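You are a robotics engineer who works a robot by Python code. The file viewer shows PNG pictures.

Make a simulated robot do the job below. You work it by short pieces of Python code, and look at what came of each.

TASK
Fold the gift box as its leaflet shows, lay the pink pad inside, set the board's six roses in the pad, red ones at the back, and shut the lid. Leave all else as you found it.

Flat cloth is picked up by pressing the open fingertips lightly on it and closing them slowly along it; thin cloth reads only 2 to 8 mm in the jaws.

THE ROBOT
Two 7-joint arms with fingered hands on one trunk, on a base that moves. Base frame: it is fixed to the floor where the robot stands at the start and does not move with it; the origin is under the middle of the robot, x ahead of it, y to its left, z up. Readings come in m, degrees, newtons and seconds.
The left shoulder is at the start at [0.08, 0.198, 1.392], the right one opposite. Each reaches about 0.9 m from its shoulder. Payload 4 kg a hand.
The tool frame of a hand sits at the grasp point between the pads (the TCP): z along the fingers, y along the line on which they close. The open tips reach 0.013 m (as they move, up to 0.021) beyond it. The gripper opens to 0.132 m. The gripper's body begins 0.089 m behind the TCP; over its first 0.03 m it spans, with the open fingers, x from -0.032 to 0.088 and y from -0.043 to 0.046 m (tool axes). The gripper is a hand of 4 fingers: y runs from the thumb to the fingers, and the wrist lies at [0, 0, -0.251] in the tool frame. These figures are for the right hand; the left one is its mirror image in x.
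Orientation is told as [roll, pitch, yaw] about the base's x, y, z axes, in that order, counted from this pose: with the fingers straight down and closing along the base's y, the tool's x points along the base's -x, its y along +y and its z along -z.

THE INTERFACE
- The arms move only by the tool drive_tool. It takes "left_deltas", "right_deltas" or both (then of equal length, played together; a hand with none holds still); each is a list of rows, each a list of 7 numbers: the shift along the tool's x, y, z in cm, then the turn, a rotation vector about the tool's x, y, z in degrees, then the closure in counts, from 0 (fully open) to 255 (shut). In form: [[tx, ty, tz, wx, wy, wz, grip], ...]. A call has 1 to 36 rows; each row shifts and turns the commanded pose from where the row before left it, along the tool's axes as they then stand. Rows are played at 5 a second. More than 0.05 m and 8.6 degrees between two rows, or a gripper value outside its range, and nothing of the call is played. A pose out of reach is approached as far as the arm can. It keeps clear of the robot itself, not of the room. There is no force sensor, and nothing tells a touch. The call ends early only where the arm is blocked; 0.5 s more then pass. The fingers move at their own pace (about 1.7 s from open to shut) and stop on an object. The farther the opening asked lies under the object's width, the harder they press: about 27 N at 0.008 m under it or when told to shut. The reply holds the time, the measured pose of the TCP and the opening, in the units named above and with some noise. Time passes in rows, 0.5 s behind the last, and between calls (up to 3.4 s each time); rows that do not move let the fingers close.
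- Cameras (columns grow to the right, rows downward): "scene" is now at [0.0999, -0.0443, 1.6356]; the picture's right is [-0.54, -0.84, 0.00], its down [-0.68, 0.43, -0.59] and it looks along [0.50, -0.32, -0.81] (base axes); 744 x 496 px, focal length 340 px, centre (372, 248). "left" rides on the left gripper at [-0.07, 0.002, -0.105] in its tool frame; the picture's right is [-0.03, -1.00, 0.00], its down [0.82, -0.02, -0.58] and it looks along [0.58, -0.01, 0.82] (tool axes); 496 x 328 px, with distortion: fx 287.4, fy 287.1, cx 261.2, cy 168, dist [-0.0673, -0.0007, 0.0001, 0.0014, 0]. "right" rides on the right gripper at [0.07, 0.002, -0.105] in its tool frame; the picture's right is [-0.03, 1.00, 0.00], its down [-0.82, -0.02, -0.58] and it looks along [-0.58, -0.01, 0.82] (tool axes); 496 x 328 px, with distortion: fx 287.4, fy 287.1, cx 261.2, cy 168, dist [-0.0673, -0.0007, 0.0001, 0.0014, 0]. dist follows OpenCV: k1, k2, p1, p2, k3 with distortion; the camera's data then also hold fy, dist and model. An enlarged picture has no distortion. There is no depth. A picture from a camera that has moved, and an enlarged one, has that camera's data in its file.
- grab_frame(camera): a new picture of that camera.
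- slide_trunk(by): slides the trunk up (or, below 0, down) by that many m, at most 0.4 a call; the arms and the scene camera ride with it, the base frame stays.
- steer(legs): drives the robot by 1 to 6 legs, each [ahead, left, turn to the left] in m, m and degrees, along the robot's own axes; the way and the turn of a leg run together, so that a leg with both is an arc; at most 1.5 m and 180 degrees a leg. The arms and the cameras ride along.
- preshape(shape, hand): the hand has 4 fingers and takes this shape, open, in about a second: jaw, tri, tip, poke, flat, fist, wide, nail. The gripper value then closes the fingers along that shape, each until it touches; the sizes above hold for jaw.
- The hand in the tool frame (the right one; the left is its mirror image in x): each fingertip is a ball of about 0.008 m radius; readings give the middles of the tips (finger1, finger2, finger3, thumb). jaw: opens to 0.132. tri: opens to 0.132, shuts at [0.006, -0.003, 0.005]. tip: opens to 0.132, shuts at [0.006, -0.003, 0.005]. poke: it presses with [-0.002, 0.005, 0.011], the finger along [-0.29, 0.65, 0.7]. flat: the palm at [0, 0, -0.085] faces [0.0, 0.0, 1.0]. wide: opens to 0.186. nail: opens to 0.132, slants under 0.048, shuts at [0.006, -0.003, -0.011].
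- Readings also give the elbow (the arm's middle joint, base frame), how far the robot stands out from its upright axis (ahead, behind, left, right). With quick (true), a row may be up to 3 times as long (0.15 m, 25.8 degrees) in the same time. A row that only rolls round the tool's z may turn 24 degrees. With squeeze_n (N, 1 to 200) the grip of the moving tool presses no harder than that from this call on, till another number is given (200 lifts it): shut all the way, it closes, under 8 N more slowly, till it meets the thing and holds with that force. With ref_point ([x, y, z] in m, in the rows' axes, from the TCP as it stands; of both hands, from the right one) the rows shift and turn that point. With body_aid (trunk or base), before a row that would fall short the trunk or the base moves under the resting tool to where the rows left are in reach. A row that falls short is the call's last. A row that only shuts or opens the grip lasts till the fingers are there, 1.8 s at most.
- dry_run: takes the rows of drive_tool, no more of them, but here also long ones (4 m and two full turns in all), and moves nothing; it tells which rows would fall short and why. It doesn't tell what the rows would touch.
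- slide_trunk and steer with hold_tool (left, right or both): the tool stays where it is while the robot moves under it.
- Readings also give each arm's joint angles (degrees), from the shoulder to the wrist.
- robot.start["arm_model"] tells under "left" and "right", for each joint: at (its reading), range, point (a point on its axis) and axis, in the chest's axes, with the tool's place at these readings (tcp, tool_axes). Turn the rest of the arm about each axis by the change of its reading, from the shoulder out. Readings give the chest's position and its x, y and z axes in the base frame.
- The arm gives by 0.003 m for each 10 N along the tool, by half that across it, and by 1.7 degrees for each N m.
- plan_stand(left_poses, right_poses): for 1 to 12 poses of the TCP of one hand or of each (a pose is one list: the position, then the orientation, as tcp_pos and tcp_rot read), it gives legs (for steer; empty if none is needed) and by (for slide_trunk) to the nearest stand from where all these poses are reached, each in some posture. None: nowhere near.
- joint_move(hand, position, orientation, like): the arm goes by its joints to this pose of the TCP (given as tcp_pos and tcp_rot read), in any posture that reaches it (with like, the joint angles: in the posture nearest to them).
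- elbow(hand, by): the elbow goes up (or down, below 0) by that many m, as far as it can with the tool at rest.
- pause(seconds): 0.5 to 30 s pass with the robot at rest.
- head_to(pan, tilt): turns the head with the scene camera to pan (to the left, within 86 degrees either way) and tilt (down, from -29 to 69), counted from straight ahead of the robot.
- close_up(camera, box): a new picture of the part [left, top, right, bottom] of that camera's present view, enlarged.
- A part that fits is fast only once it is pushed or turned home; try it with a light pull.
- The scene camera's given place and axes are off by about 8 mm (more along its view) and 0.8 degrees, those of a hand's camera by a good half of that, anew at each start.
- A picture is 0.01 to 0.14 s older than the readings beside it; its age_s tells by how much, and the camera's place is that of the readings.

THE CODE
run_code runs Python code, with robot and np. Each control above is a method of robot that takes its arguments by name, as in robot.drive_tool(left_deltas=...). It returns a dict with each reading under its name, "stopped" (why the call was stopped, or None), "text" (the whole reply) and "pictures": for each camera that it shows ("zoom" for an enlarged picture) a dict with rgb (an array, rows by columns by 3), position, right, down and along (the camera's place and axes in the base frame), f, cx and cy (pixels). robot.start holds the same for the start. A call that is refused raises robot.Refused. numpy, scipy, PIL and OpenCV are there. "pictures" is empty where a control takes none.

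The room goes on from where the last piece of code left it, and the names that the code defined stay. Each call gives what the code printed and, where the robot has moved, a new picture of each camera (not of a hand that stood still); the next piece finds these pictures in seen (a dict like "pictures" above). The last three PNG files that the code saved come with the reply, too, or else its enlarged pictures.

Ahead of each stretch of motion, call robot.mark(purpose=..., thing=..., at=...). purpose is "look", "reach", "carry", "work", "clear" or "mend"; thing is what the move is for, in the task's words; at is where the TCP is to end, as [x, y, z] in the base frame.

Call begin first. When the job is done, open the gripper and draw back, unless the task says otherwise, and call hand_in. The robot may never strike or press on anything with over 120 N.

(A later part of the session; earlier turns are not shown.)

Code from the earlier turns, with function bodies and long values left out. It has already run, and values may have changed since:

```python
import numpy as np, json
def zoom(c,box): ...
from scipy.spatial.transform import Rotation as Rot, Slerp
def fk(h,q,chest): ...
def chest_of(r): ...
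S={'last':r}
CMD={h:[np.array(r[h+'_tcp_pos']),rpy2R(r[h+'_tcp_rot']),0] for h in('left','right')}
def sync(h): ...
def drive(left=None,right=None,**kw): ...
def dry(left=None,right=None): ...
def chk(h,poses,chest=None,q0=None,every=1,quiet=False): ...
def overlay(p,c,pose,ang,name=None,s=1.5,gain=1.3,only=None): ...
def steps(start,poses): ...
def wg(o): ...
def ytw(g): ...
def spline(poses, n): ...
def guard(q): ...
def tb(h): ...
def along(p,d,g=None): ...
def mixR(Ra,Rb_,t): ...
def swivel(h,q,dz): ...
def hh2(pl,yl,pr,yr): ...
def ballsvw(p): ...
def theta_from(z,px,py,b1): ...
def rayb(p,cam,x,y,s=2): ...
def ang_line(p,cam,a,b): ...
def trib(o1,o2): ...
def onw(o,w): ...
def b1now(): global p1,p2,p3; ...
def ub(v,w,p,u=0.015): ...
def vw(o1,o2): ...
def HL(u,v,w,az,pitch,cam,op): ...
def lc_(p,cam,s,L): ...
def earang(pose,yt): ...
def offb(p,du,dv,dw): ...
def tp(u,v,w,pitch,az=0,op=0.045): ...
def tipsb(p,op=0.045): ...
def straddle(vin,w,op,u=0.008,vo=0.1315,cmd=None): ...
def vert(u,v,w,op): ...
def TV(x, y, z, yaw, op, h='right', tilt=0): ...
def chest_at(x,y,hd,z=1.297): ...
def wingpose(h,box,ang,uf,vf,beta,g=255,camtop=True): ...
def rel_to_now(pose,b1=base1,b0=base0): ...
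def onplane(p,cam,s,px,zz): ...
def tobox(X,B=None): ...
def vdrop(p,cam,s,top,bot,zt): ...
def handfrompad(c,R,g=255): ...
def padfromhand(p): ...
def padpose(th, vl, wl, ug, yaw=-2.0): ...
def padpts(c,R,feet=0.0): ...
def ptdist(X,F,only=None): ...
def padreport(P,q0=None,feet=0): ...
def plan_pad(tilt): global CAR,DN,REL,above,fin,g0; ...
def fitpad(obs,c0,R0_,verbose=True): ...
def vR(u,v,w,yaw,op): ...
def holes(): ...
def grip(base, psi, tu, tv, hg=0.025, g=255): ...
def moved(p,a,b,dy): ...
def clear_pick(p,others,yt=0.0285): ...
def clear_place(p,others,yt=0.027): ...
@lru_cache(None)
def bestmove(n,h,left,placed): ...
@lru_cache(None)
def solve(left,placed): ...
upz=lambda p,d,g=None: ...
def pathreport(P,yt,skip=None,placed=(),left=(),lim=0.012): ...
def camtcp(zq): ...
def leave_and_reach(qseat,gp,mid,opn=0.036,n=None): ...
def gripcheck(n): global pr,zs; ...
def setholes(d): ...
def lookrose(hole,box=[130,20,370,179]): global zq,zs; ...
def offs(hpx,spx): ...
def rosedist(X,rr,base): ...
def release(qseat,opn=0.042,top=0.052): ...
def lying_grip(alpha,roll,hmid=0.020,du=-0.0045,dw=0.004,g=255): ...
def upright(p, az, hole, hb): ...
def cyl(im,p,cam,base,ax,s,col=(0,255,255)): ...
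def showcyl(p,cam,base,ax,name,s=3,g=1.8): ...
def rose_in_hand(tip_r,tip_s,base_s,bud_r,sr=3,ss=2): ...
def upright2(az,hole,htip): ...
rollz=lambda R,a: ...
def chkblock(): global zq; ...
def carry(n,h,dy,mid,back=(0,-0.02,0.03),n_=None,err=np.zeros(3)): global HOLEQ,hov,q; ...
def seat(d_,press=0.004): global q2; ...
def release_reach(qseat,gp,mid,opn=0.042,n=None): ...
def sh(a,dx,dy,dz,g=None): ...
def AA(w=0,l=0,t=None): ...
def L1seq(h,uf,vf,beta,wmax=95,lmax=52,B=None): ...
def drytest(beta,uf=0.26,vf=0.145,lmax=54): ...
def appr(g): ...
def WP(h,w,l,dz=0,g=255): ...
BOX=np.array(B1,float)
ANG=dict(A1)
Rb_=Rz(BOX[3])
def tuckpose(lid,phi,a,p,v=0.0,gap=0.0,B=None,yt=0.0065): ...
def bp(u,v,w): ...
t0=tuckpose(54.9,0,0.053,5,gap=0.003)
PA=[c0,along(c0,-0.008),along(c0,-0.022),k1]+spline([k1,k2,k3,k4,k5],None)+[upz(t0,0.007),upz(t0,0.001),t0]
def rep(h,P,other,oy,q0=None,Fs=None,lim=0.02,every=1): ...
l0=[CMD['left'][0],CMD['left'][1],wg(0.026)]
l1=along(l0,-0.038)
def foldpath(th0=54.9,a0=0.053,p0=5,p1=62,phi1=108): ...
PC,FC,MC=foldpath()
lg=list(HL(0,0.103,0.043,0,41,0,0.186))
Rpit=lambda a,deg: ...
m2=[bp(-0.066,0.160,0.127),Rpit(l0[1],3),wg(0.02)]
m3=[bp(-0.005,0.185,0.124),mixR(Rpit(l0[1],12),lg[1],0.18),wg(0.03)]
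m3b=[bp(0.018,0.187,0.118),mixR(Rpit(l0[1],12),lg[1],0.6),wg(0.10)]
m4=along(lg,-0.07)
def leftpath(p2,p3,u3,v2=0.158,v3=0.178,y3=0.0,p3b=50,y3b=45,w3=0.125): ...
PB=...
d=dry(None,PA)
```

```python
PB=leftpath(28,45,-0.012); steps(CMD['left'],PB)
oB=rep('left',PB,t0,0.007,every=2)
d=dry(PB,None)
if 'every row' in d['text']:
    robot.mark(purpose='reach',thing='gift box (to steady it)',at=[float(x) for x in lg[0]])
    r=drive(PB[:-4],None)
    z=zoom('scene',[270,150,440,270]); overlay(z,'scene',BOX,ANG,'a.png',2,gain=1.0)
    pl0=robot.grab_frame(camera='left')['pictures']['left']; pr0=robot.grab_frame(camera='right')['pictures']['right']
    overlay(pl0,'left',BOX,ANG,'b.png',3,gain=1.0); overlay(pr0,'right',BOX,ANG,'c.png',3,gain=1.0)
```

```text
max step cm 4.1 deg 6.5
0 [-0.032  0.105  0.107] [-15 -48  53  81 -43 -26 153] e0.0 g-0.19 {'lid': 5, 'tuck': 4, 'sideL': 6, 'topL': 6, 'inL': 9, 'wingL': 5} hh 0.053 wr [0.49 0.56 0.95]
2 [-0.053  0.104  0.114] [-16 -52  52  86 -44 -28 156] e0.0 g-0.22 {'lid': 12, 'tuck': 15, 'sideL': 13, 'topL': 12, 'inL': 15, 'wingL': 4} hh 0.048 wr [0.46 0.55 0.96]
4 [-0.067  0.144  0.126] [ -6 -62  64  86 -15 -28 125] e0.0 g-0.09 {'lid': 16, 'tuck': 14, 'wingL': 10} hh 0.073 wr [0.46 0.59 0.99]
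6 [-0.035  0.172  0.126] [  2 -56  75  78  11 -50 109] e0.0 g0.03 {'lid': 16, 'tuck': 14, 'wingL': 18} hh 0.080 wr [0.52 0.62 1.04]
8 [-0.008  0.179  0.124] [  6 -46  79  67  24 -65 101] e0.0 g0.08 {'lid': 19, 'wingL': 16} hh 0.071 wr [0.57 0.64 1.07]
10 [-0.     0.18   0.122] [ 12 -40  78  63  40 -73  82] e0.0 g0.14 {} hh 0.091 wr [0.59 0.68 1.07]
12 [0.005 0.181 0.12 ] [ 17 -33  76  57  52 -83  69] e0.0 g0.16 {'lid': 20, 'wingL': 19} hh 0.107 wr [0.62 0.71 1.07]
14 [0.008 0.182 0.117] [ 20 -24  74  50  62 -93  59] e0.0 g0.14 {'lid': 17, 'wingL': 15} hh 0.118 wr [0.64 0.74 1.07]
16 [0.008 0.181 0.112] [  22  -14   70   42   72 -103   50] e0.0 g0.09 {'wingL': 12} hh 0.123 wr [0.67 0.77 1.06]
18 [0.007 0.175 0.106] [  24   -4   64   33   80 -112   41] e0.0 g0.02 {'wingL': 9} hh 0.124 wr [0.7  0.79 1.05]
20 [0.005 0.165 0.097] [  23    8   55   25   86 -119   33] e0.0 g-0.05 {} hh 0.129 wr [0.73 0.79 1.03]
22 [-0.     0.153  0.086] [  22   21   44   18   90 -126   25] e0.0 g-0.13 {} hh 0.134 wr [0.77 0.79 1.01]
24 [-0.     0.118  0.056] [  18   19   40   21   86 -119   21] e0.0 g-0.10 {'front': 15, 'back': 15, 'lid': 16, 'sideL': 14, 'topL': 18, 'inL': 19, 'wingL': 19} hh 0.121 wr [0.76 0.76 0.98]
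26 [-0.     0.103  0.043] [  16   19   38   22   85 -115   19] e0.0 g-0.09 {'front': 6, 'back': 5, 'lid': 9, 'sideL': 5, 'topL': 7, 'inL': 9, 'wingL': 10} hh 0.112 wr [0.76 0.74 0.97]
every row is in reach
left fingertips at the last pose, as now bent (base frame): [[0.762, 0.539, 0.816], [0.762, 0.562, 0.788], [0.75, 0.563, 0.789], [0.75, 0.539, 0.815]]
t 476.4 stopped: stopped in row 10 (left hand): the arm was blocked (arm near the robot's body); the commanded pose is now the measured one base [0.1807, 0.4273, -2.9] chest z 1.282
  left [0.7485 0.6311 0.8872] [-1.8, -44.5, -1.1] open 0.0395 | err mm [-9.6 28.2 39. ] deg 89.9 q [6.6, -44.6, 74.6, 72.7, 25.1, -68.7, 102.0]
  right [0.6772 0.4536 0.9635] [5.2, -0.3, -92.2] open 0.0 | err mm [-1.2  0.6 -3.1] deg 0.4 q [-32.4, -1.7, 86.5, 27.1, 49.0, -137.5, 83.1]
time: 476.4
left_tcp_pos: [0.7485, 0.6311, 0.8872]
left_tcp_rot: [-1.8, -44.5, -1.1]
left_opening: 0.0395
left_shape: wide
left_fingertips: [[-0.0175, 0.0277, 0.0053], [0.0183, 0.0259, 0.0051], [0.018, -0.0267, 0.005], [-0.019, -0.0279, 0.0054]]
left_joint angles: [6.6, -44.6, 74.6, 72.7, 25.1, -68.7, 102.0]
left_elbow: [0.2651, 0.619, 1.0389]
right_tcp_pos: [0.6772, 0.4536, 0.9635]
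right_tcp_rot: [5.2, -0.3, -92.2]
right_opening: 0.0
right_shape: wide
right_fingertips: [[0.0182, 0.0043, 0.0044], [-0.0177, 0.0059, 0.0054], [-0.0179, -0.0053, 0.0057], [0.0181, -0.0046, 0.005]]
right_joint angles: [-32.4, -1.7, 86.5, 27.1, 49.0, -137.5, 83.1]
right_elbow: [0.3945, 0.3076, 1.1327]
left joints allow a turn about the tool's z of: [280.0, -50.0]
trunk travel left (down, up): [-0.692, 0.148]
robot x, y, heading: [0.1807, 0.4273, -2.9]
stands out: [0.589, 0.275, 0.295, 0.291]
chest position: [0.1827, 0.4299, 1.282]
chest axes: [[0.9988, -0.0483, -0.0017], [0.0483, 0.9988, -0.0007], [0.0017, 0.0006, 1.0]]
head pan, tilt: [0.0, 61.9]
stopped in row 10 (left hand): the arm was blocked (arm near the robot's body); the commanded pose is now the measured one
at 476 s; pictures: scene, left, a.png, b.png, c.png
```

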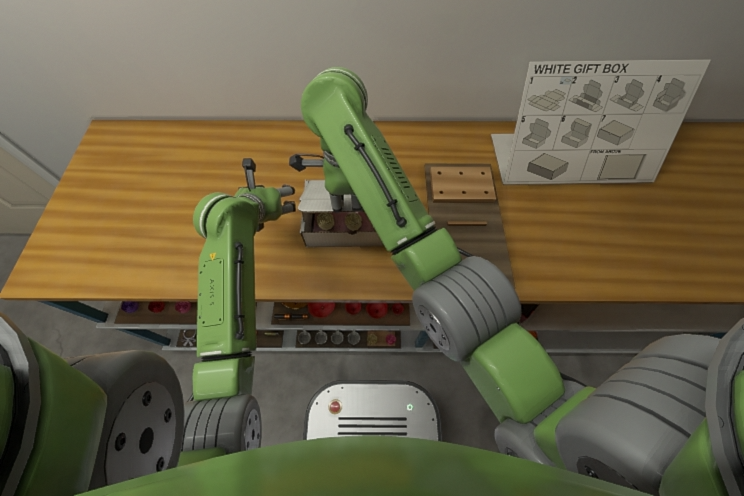

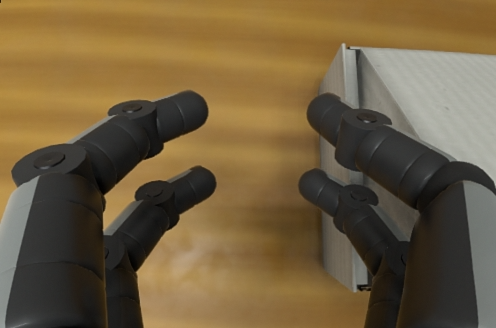

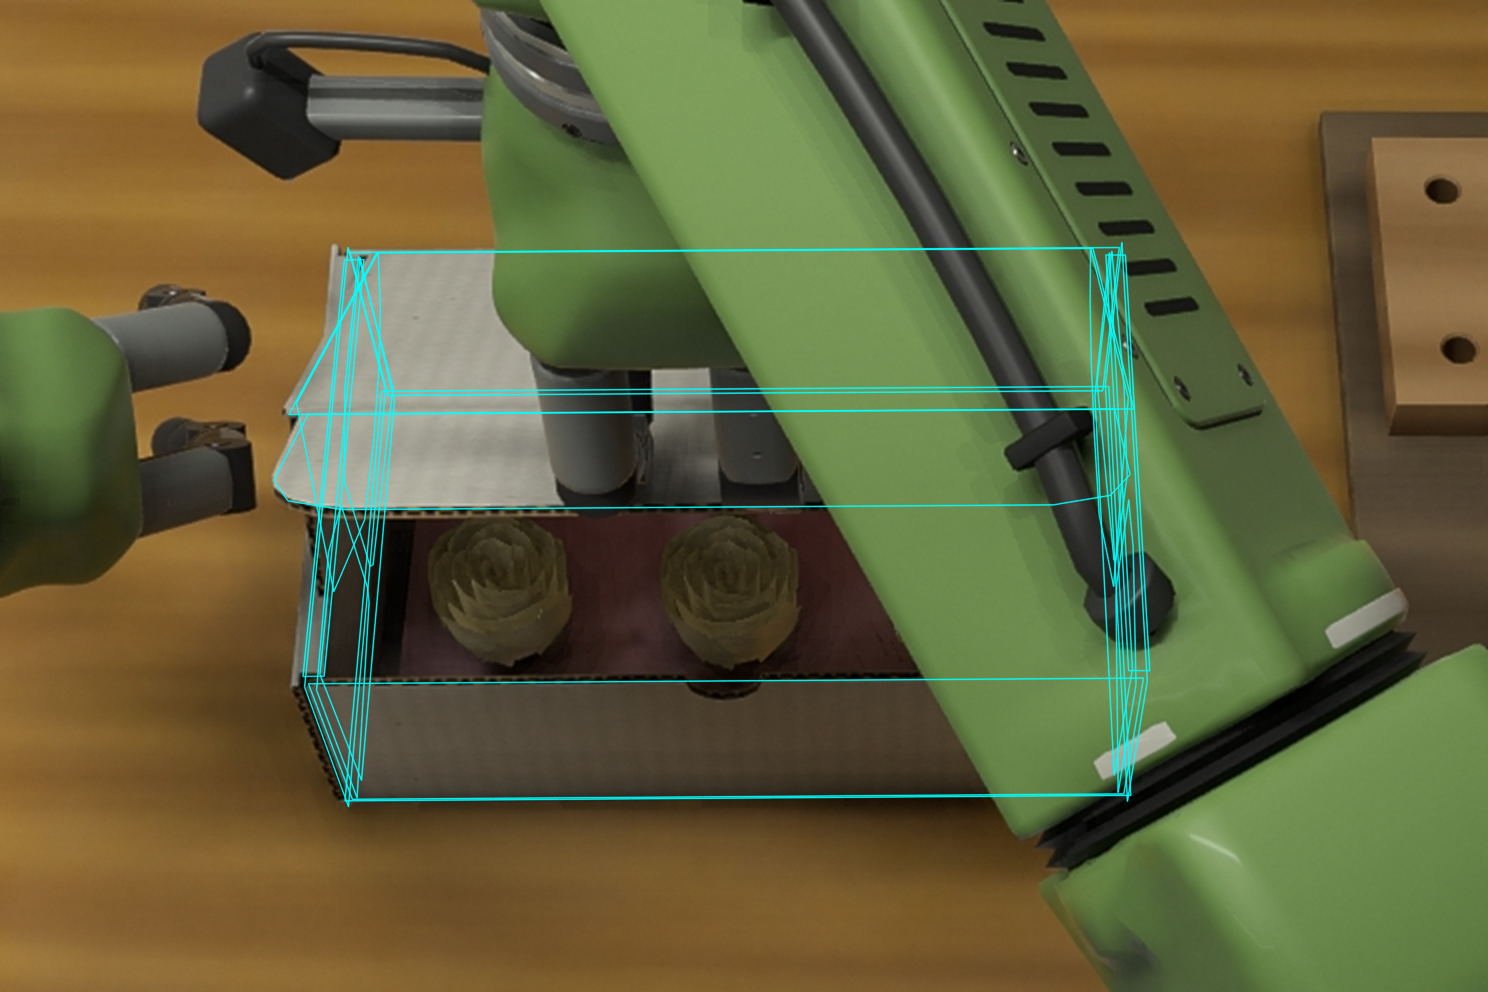

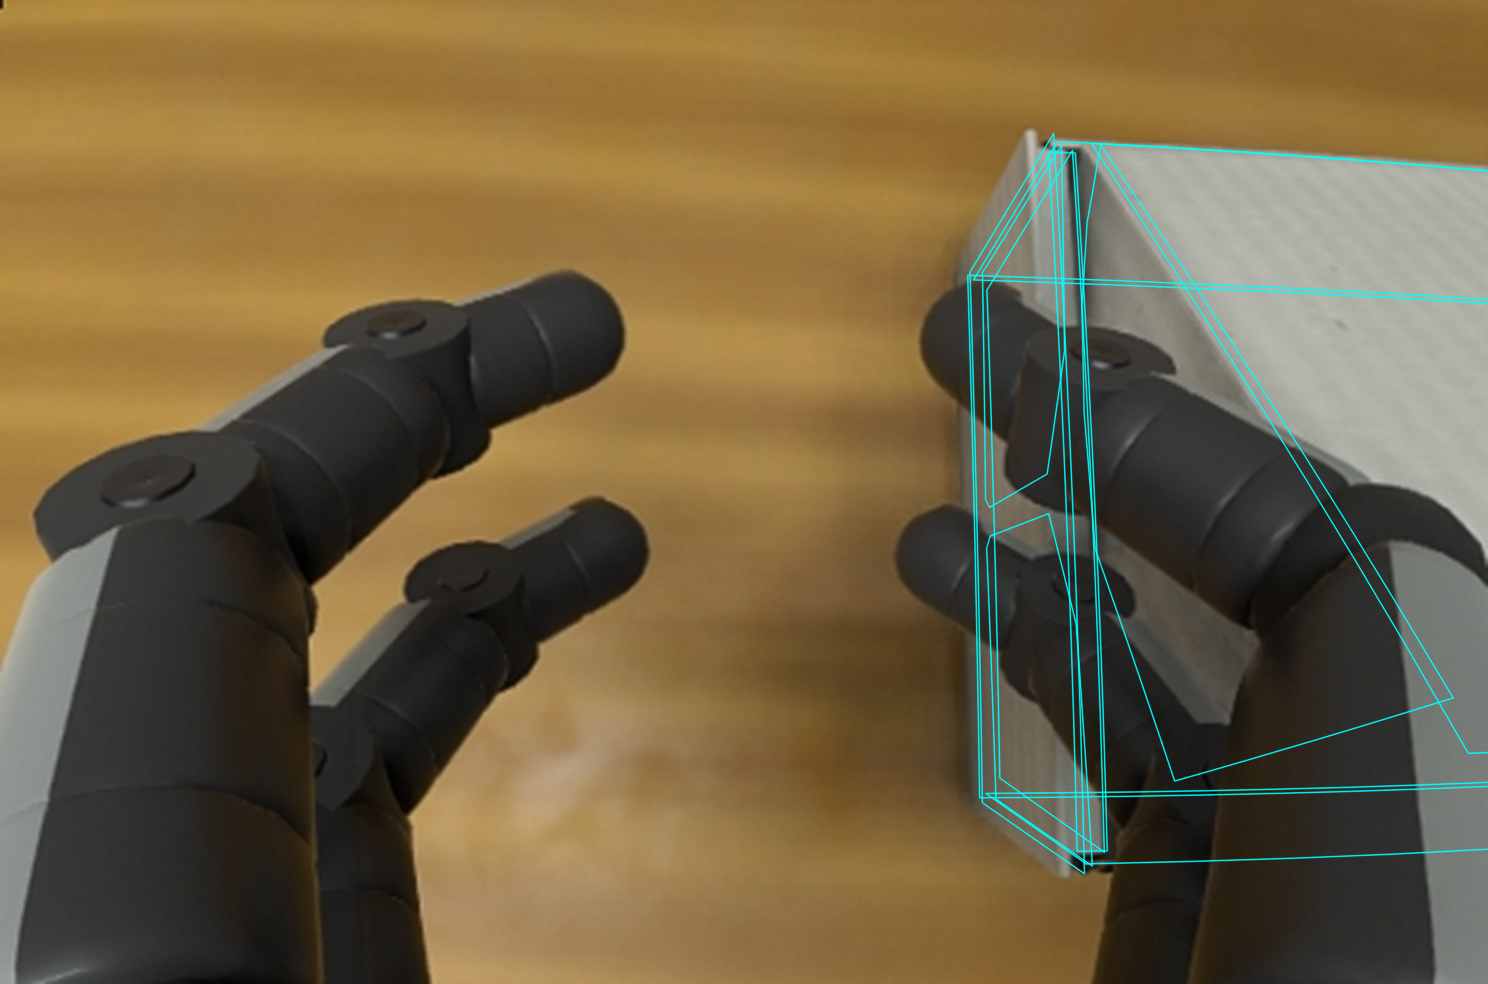

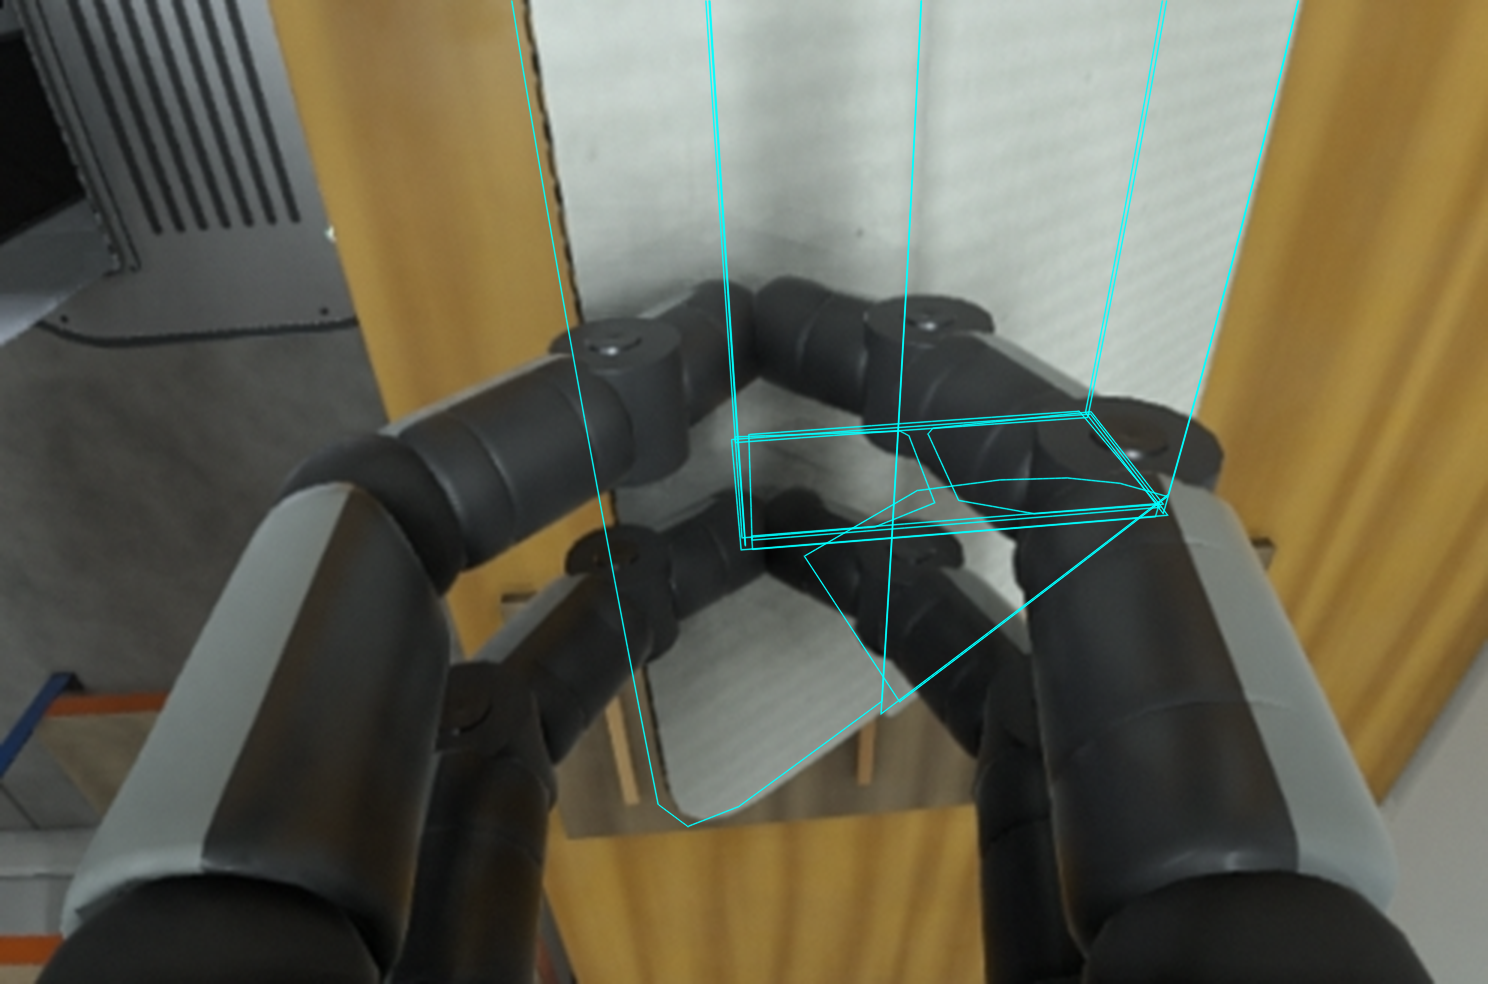

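```python
sync('left'); CMD['left'][2]=wg(0.042)
ch=chest_of(S['last'])
def inch(P): return np.round((P-ch[0])@ch[1],3)
qn=np.array(S['last']['left_joint angles']); print('now',inch(fk('left',qn,ch)[2][[2,3,4]]).tolist())
for i in (8,9,10,11): print('failed path',i,np.round(oB[i][0]),inch(oB[i][6][[2,3,4]]).tolist())
c=list(CMD['left'])
keys=[c,list(HL(0.012,0.183,0.122,90,60,0,0.04)),list(HL(0.016,0.186,0.12,62,68,0,0.045)),list(HL(0.012,0.182,0.11,28,58,0,0.11)),along(lg,-0.066)]
PB2=spline(keys,None)+[along(lg,d) for d in(-0.042,-0.02,-0.005,0)]; steps(CMD['left'],PB2)
o=rep('left',PB2,t0,0.007)
for x in o[:14]: print(inch(x[6][[2,3,4]]).tolist())
d=dry(PB2,None)
```

```text
now [[-0.039, 0.185, -0.12], [0.075, 0.198, -0.247], [0.178, 0.21, -0.26]]
failed path 8 [  6. -46.  79.  67.  24. -65. 101.] [[-0.044, 0.184, -0.113], [0.077, 0.197, -0.235], [0.179, 0.208, -0.253]]
failed path 9 [  9. -44.  78.  66.  32. -68.  91.] [[-0.037, 0.178, -0.119], [0.087, 0.198, -0.236], [0.188, 0.215, -0.253]]
failed path 10 [ 12. -40.  78.  63.  40. -73.  82.] [[-0.029, 0.174, -0.125], [0.099, 0.202, -0.236], [0.199, 0.224, -0.253]]
failed path 11 [ 15. -37.  77.  60.  46. -77.  75.] [[-0.02, 0.171, -0.132], [0.112, 0.206, -0.236], [0.211, 0.233, -0.253]]
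max step cm 2.4 deg 6.6
0 [0.003 0.182 0.124] [  5 -37  77  65  26 -79 107] e0.0 g0.06 {'lid': 16, 'wingL': 15} hh 0.052 wr [0.61 0.64 1.08]
1 [0.011 0.183 0.122] [  5 -30  79  56  28 -88 112] e0.0 g0.04 {'lid': 17, 'wingL': 16} hh 0.040 wr [0.64 0.64 1.1 ]
2 [0.013 0.184 0.122] [  6 -26  79  53  32 -92 107] e0.0 g0.05 {'wingL': 20} hh 0.047 wr [0.65 0.65 1.1 ]
3 [0.015 0.185 0.121] [  8 -23  78  51  37 -96 101] e0.0 g0.05 {} hh 0.058 wr [0.66 0.66 1.11]
4 [0.015 0.185 0.121] [  9 -20  78  48  41 -99  95] e0.0 g0.05 {} hh 0.068 wr [0.67 0.67 1.11]
5 [0.016 0.186 0.12 ] [  10  -17   77   45   44 -103   90] e0.0 g0.05 {} hh 0.078 wr [0.69 0.68 1.11]
6 [0.016 0.186 0.12 ] [  11  -14   76   43   48 -106   84] e0.0 g0.05 {} hh 0.089 wr [0.69 0.69 1.11]
7 [0.016 0.186 0.119] [  13  -13   75   42   52 -107   77] e0.0 g0.05 {} hh 0.102 wr [0.7  0.7  1.11]
8 [0.015 0.185 0.117] [  15  -11   73   42   57 -108   70] e0.0 g0.05 {} hh 0.113 wr [0.7  0.72 1.1 ]
9 [0.014 0.184 0.115] [  16   -9   71   40   61 -110   63] e0.0 g0.05 {'wingL': 18} hh 0.119 wr [0.7  0.73 1.1 ]
10 [0.013 0.183 0.113] [  18   -7   69   39   65 -111   57] e0.0 g0.04 {'wingL': 17} hh 0.122 wr [0.71 0.74 1.09]
11 [0.012 0.182 0.11 ] [  19   -4   67   37   69 -114   51] e0.0 g0.02 {'wingL': 17} hh 0.121 wr [0.71 0.75 1.09]
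12 [0.011 0.18  0.107] [  20    0   64   34   74 -116   46] e0.0 g0.00 {'wingL': 17} hh 0.124 wr [0.72 0.77 1.07]
13 [0.009 0.175 0.103] [  21    4   60   30   79 -119   41] e0.0 g-0.03 {'wingL': 19} hh 0.127 wr [0.73 0.78 1.06]
14 [0.006 0.169 0.098] [  22    9   56   27   83 -121   36] e0.0 g-0.06 {} hh 0.129 wr [0.74 0.79 1.05]
15 [0.003 0.161 0.092] [  22   14   51   23   87 -124   31] e0.0 g-0.09 {} hh 0.131 wr [0.75 0.79 1.03]
16 [-0.     0.153  0.086] [  21   20   44   19   91 -126   26] e0.0 g-0.12 {} hh 0.134 wr [0.77 0.79 1.01]
17 [-0.     0.135  0.071] [  20   19   42   21   89 -123   24] e0.0 g-0.11 {} hh 0.132 wr [0.76 0.77 1.  ]
18 [-0.     0.118  0.056] [  18   19   40   22   87 -119   22] e0.0 g-0.10 {'front': 15, 'back': 15, 'lid': 16, 'sideL': 14, 'topL': 18, 'inL': 19, 'wingL': 19} hh 0.121 wr [0.76 0.76 0.98]
19 [0.    0.107 0.046] [  17   19   39   23   86 -117   21] e0.0 g-0.09 {'front': 9, 'back': 9, 'lid': 11, 'sideL': 8, 'topL': 10, 'inL': 13, 'wingL': 13} hh 0.114 wr [0.76 0.75 0.97]
20 [-0.     0.103  0.043] [  16   19   38   23   85 -116   21] e0.0 g-0.09 {'front': 6, 'back': 5, 'lid': 9, 'sideL': 5, 'topL': 7, 'inL': 9, 'wingL': 10} hh 0.112 wr [0.76 0.74 0.97]
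[[-0.024, 0.189, -0.134], [0.111, 0.202, -0.239], [0.214, 0.212, -0.25]]
[[-0.006, 0.192, -0.146], [0.144, 0.204, -0.229], [0.247, 0.213, -0.238]]
[[0.004, 0.191, -0.15], [0.158, 0.207, -0.224], [0.261, 0.218, -0.233]]
[[0.012, 0.19, -0.154], [0.169, 0.211, -0.221], [0.271, 0.225, -0.229]]
[[0.021, 0.19, -0.158], [0.18, 0.215, -0.217], [0.282, 0.231, -0.226]]
[[0.031, 0.19, -0.161], [0.192, 0.219, -0.212], [0.294, 0.237, -0.222]]
[[0.038, 0.191, -0.163], [0.2, 0.223, -0.21], [0.302, 0.243, -0.22]]
[[0.042, 0.19, -0.164], [0.202, 0.228, -0.211], [0.303, 0.251, -0.222]]
[[0.046, 0.19, -0.165], [0.206, 0.232, -0.212], [0.306, 0.259, -0.225]]
[[0.052, 0.191, -0.166], [0.211, 0.237, -0.213], [0.309, 0.266, -0.227]]
[[0.059, 0.193, -0.167], [0.217, 0.243, -0.213], [0.314, 0.274, -0.229]]
[[0.067, 0.195, -0.167], [0.224, 0.248, -0.212], [0.321, 0.281, -0.231]]
[[0.077, 0.198, -0.168], [0.234, 0.256, -0.21], [0.329, 0.291, -0.233]]
[[0.089, 0.203, -0.167], [0.245, 0.263, -0.208], [0.338, 0.299, -0.236]]
every row is in reach
left fingertips at the last pose, as now bent (base frame): [[0.786, 0.536, 0.814], [0.786, 0.559, 0.787], [0.732, 0.561, 0.787], [0.731, 0.537, 0.815]]
at 476 s; pictures: scene
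```

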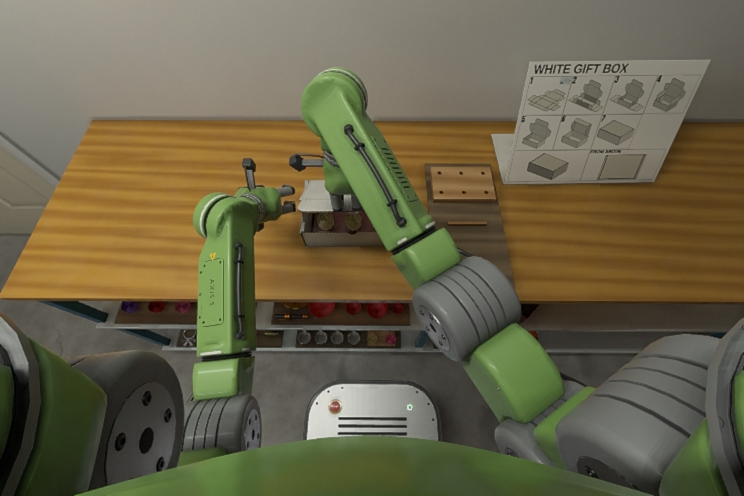

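```python
keys=[c,list(HL(0.016,0.189,0.122,90,59,0,0.04)),list(HL(0.02,0.189,0.12,62,67,0,0.045)),list(HL(0.012,0.183,0.11,28,57,0,0.11)),along(lg,-0.066)]
PB2=spline(keys,None); o=chk('left',PB2,quiet=True); print([float(inch(x[6][2])[1]) for x in o],min(hh2(a,ytw(a[2]),t0,0.007)[0] for a in PB2))
d=dry(PB2,None)
if 'every row' in d['text']:
    robot.mark(purpose='reach',thing='gift box (to steady it)',at=[float(x) for x in lg[0]])
    r=drive(PB2,None)
    if r['stopped']: sync('left')
    z=zoom('scene',[270,150,440,270]); overlay(z,'scene',BOX,ANG,'a.png',2,gain=1.0)
    pl0=robot.grab_frame(camera='left')['pictures']['left']
    overlay(pl0,'left',BOX,ANG,'b.png',3,gain=1.0)
```

```text
[0.188, 0.191, 0.19, 0.189, 0.189, 0.19, 0.191, 0.19, 0.19, 0.191, 0.192, 0.195, 0.198, 0.203, 0.208, 0.214, 0.22] 0.0439
every row is in reach
left fingertips at the last pose, as now bent (base frame): [[0.788, 0.585, 0.858], [0.788, 0.609, 0.831], [0.734, 0.611, 0.83], [0.733, 0.587, 0.858]]
t 480.9 stopped: None base [0.1807, 0.4273, -2.9] chest z 1.2882
  left [0.7622 0.6005 0.848 ] [-0.1, -49.2, -92.1] open 0.1856 | err mm [ 4.1 -2.4 -0.2] deg 0.2 q [21.6, 20.6, 45.0, 16.1, 89.3, -124.3, 23.1]
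  right [0.6774 0.4538 0.9634] [5.2, -0.5, -92.4] open 0.0 | err mm [-1.   0.8 -3.2] deg 0.6 q [-32.4, -2.3, 86.0, 27.9, 48.5, -136.8, 82.6]
at 481 s; pictures: scene, left, a.png, b.png
```

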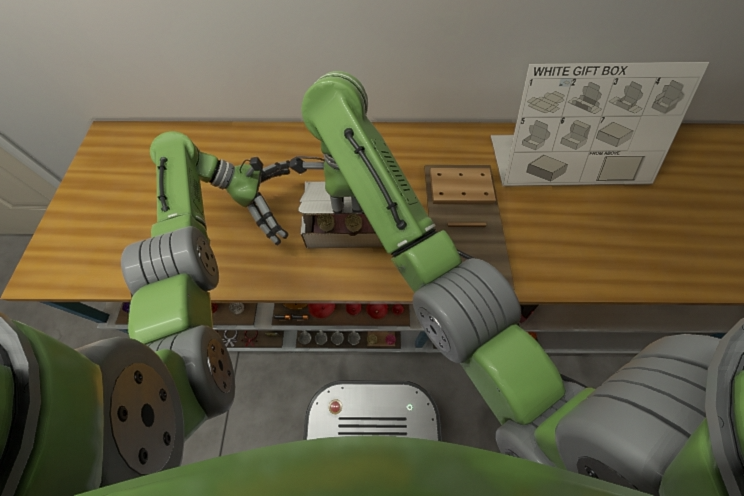

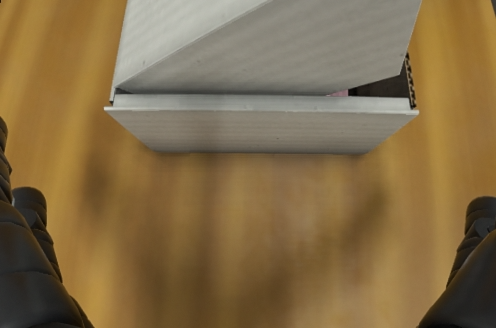

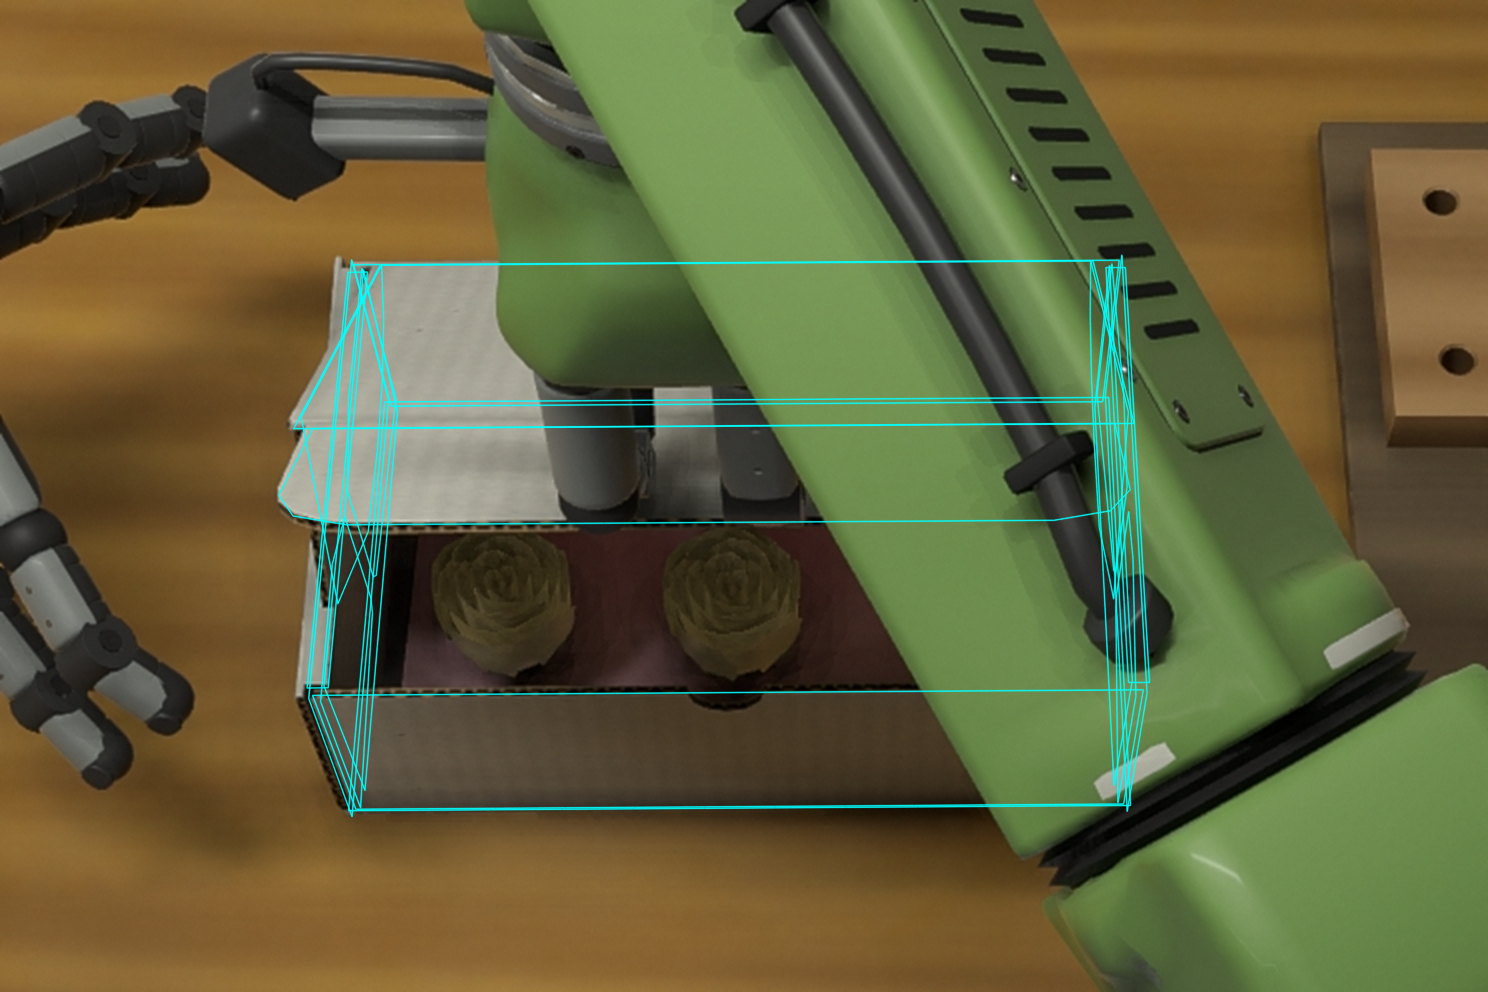

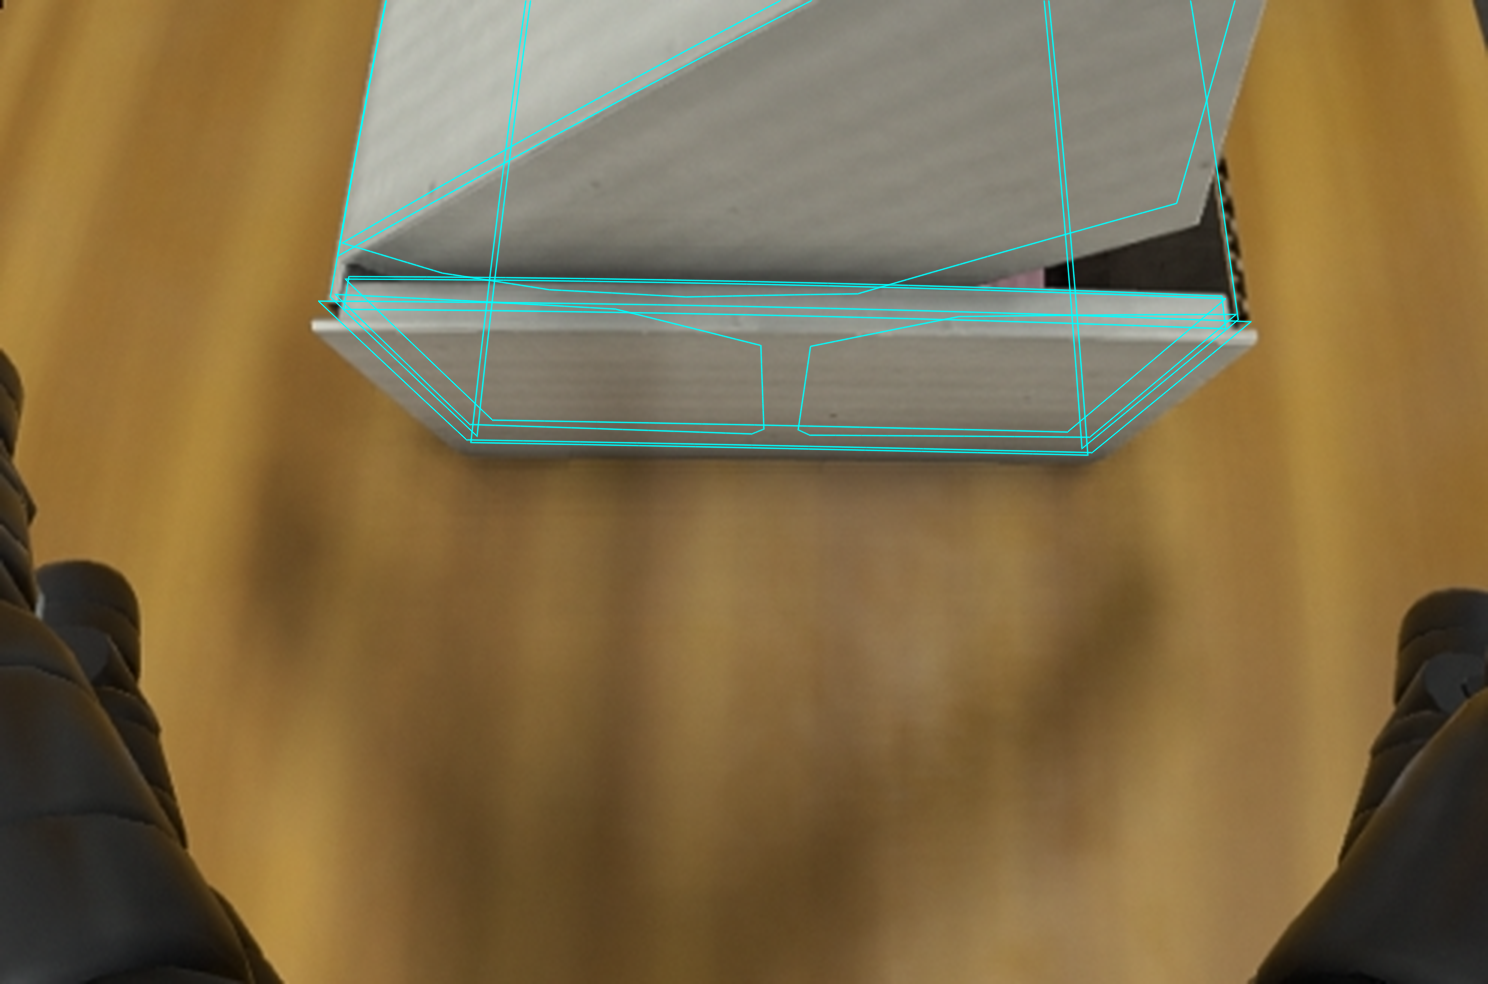

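```python
lg=list(HL(-0.001,0.106,0.043,0,41,0,0.186))
P=[along(lg,d) for d in(-0.045,-0.024,-0.009,-0.002,0,0)]+[[lg[0],lg[1],255]]
robot.mark(purpose='reach',thing='gift box (to steady it)',at=[float(x) for x in lg[0]])
r=drive(P,None,squeeze_n=14); print(r['left_fingertips']); print(tb('left'))
z=zoom('scene',[270,150,440,270]); overlay(z,'scene',BOX,ANG,'a.png',2,gain=1.0)
pl0=robot.grab_frame(camera='left')['pictures']['left']; pr0=robot.grab_frame(camera='right')['pictures']['right']
overlay(pl0,'left',BOX,ANG,'b.png',3,gain=1.0); overlay(pr0,'right',BOX,ANG,'c.png',3,gain=1.0)
```

```text
t 483.5 stopped: None base [0.1807, 0.4273, -2.9] chest z 1.2899
  left [0.7567 0.5545 0.8048] [0.0, -49.2, -92.0] open 0.1642 | err mm [ 1.4 -1.6 -0.1] deg 0.3 q [16.8, 20.1, 38.9, 17.3, 84.0, -113.6, 16.5]
  right [0.6773 0.4539 0.9634] [5.1, -0.3, -92.3] open 0.0 | err mm [-1.1  0.9 -3.2] deg 0.3 q [-32.4, -2.4, 85.5, 28.2, 48.2, -136.3, 82.3]
[[-0.0172, 0.0923, -0.0075], [0.018, 0.0862, -0.002], [0.0183, -0.0882, -0.0032], [-0.0199, -0.0944, -0.0083]]
[[ 0.0928  0.0992  0.0608]
 [ 0.0866  0.118   0.0306]
 [-0.0878  0.1185  0.0312]
 [-0.0939  0.0974  0.0634]]
at 483 s; pictures: scene, left, a.png, b.png, c.png
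```

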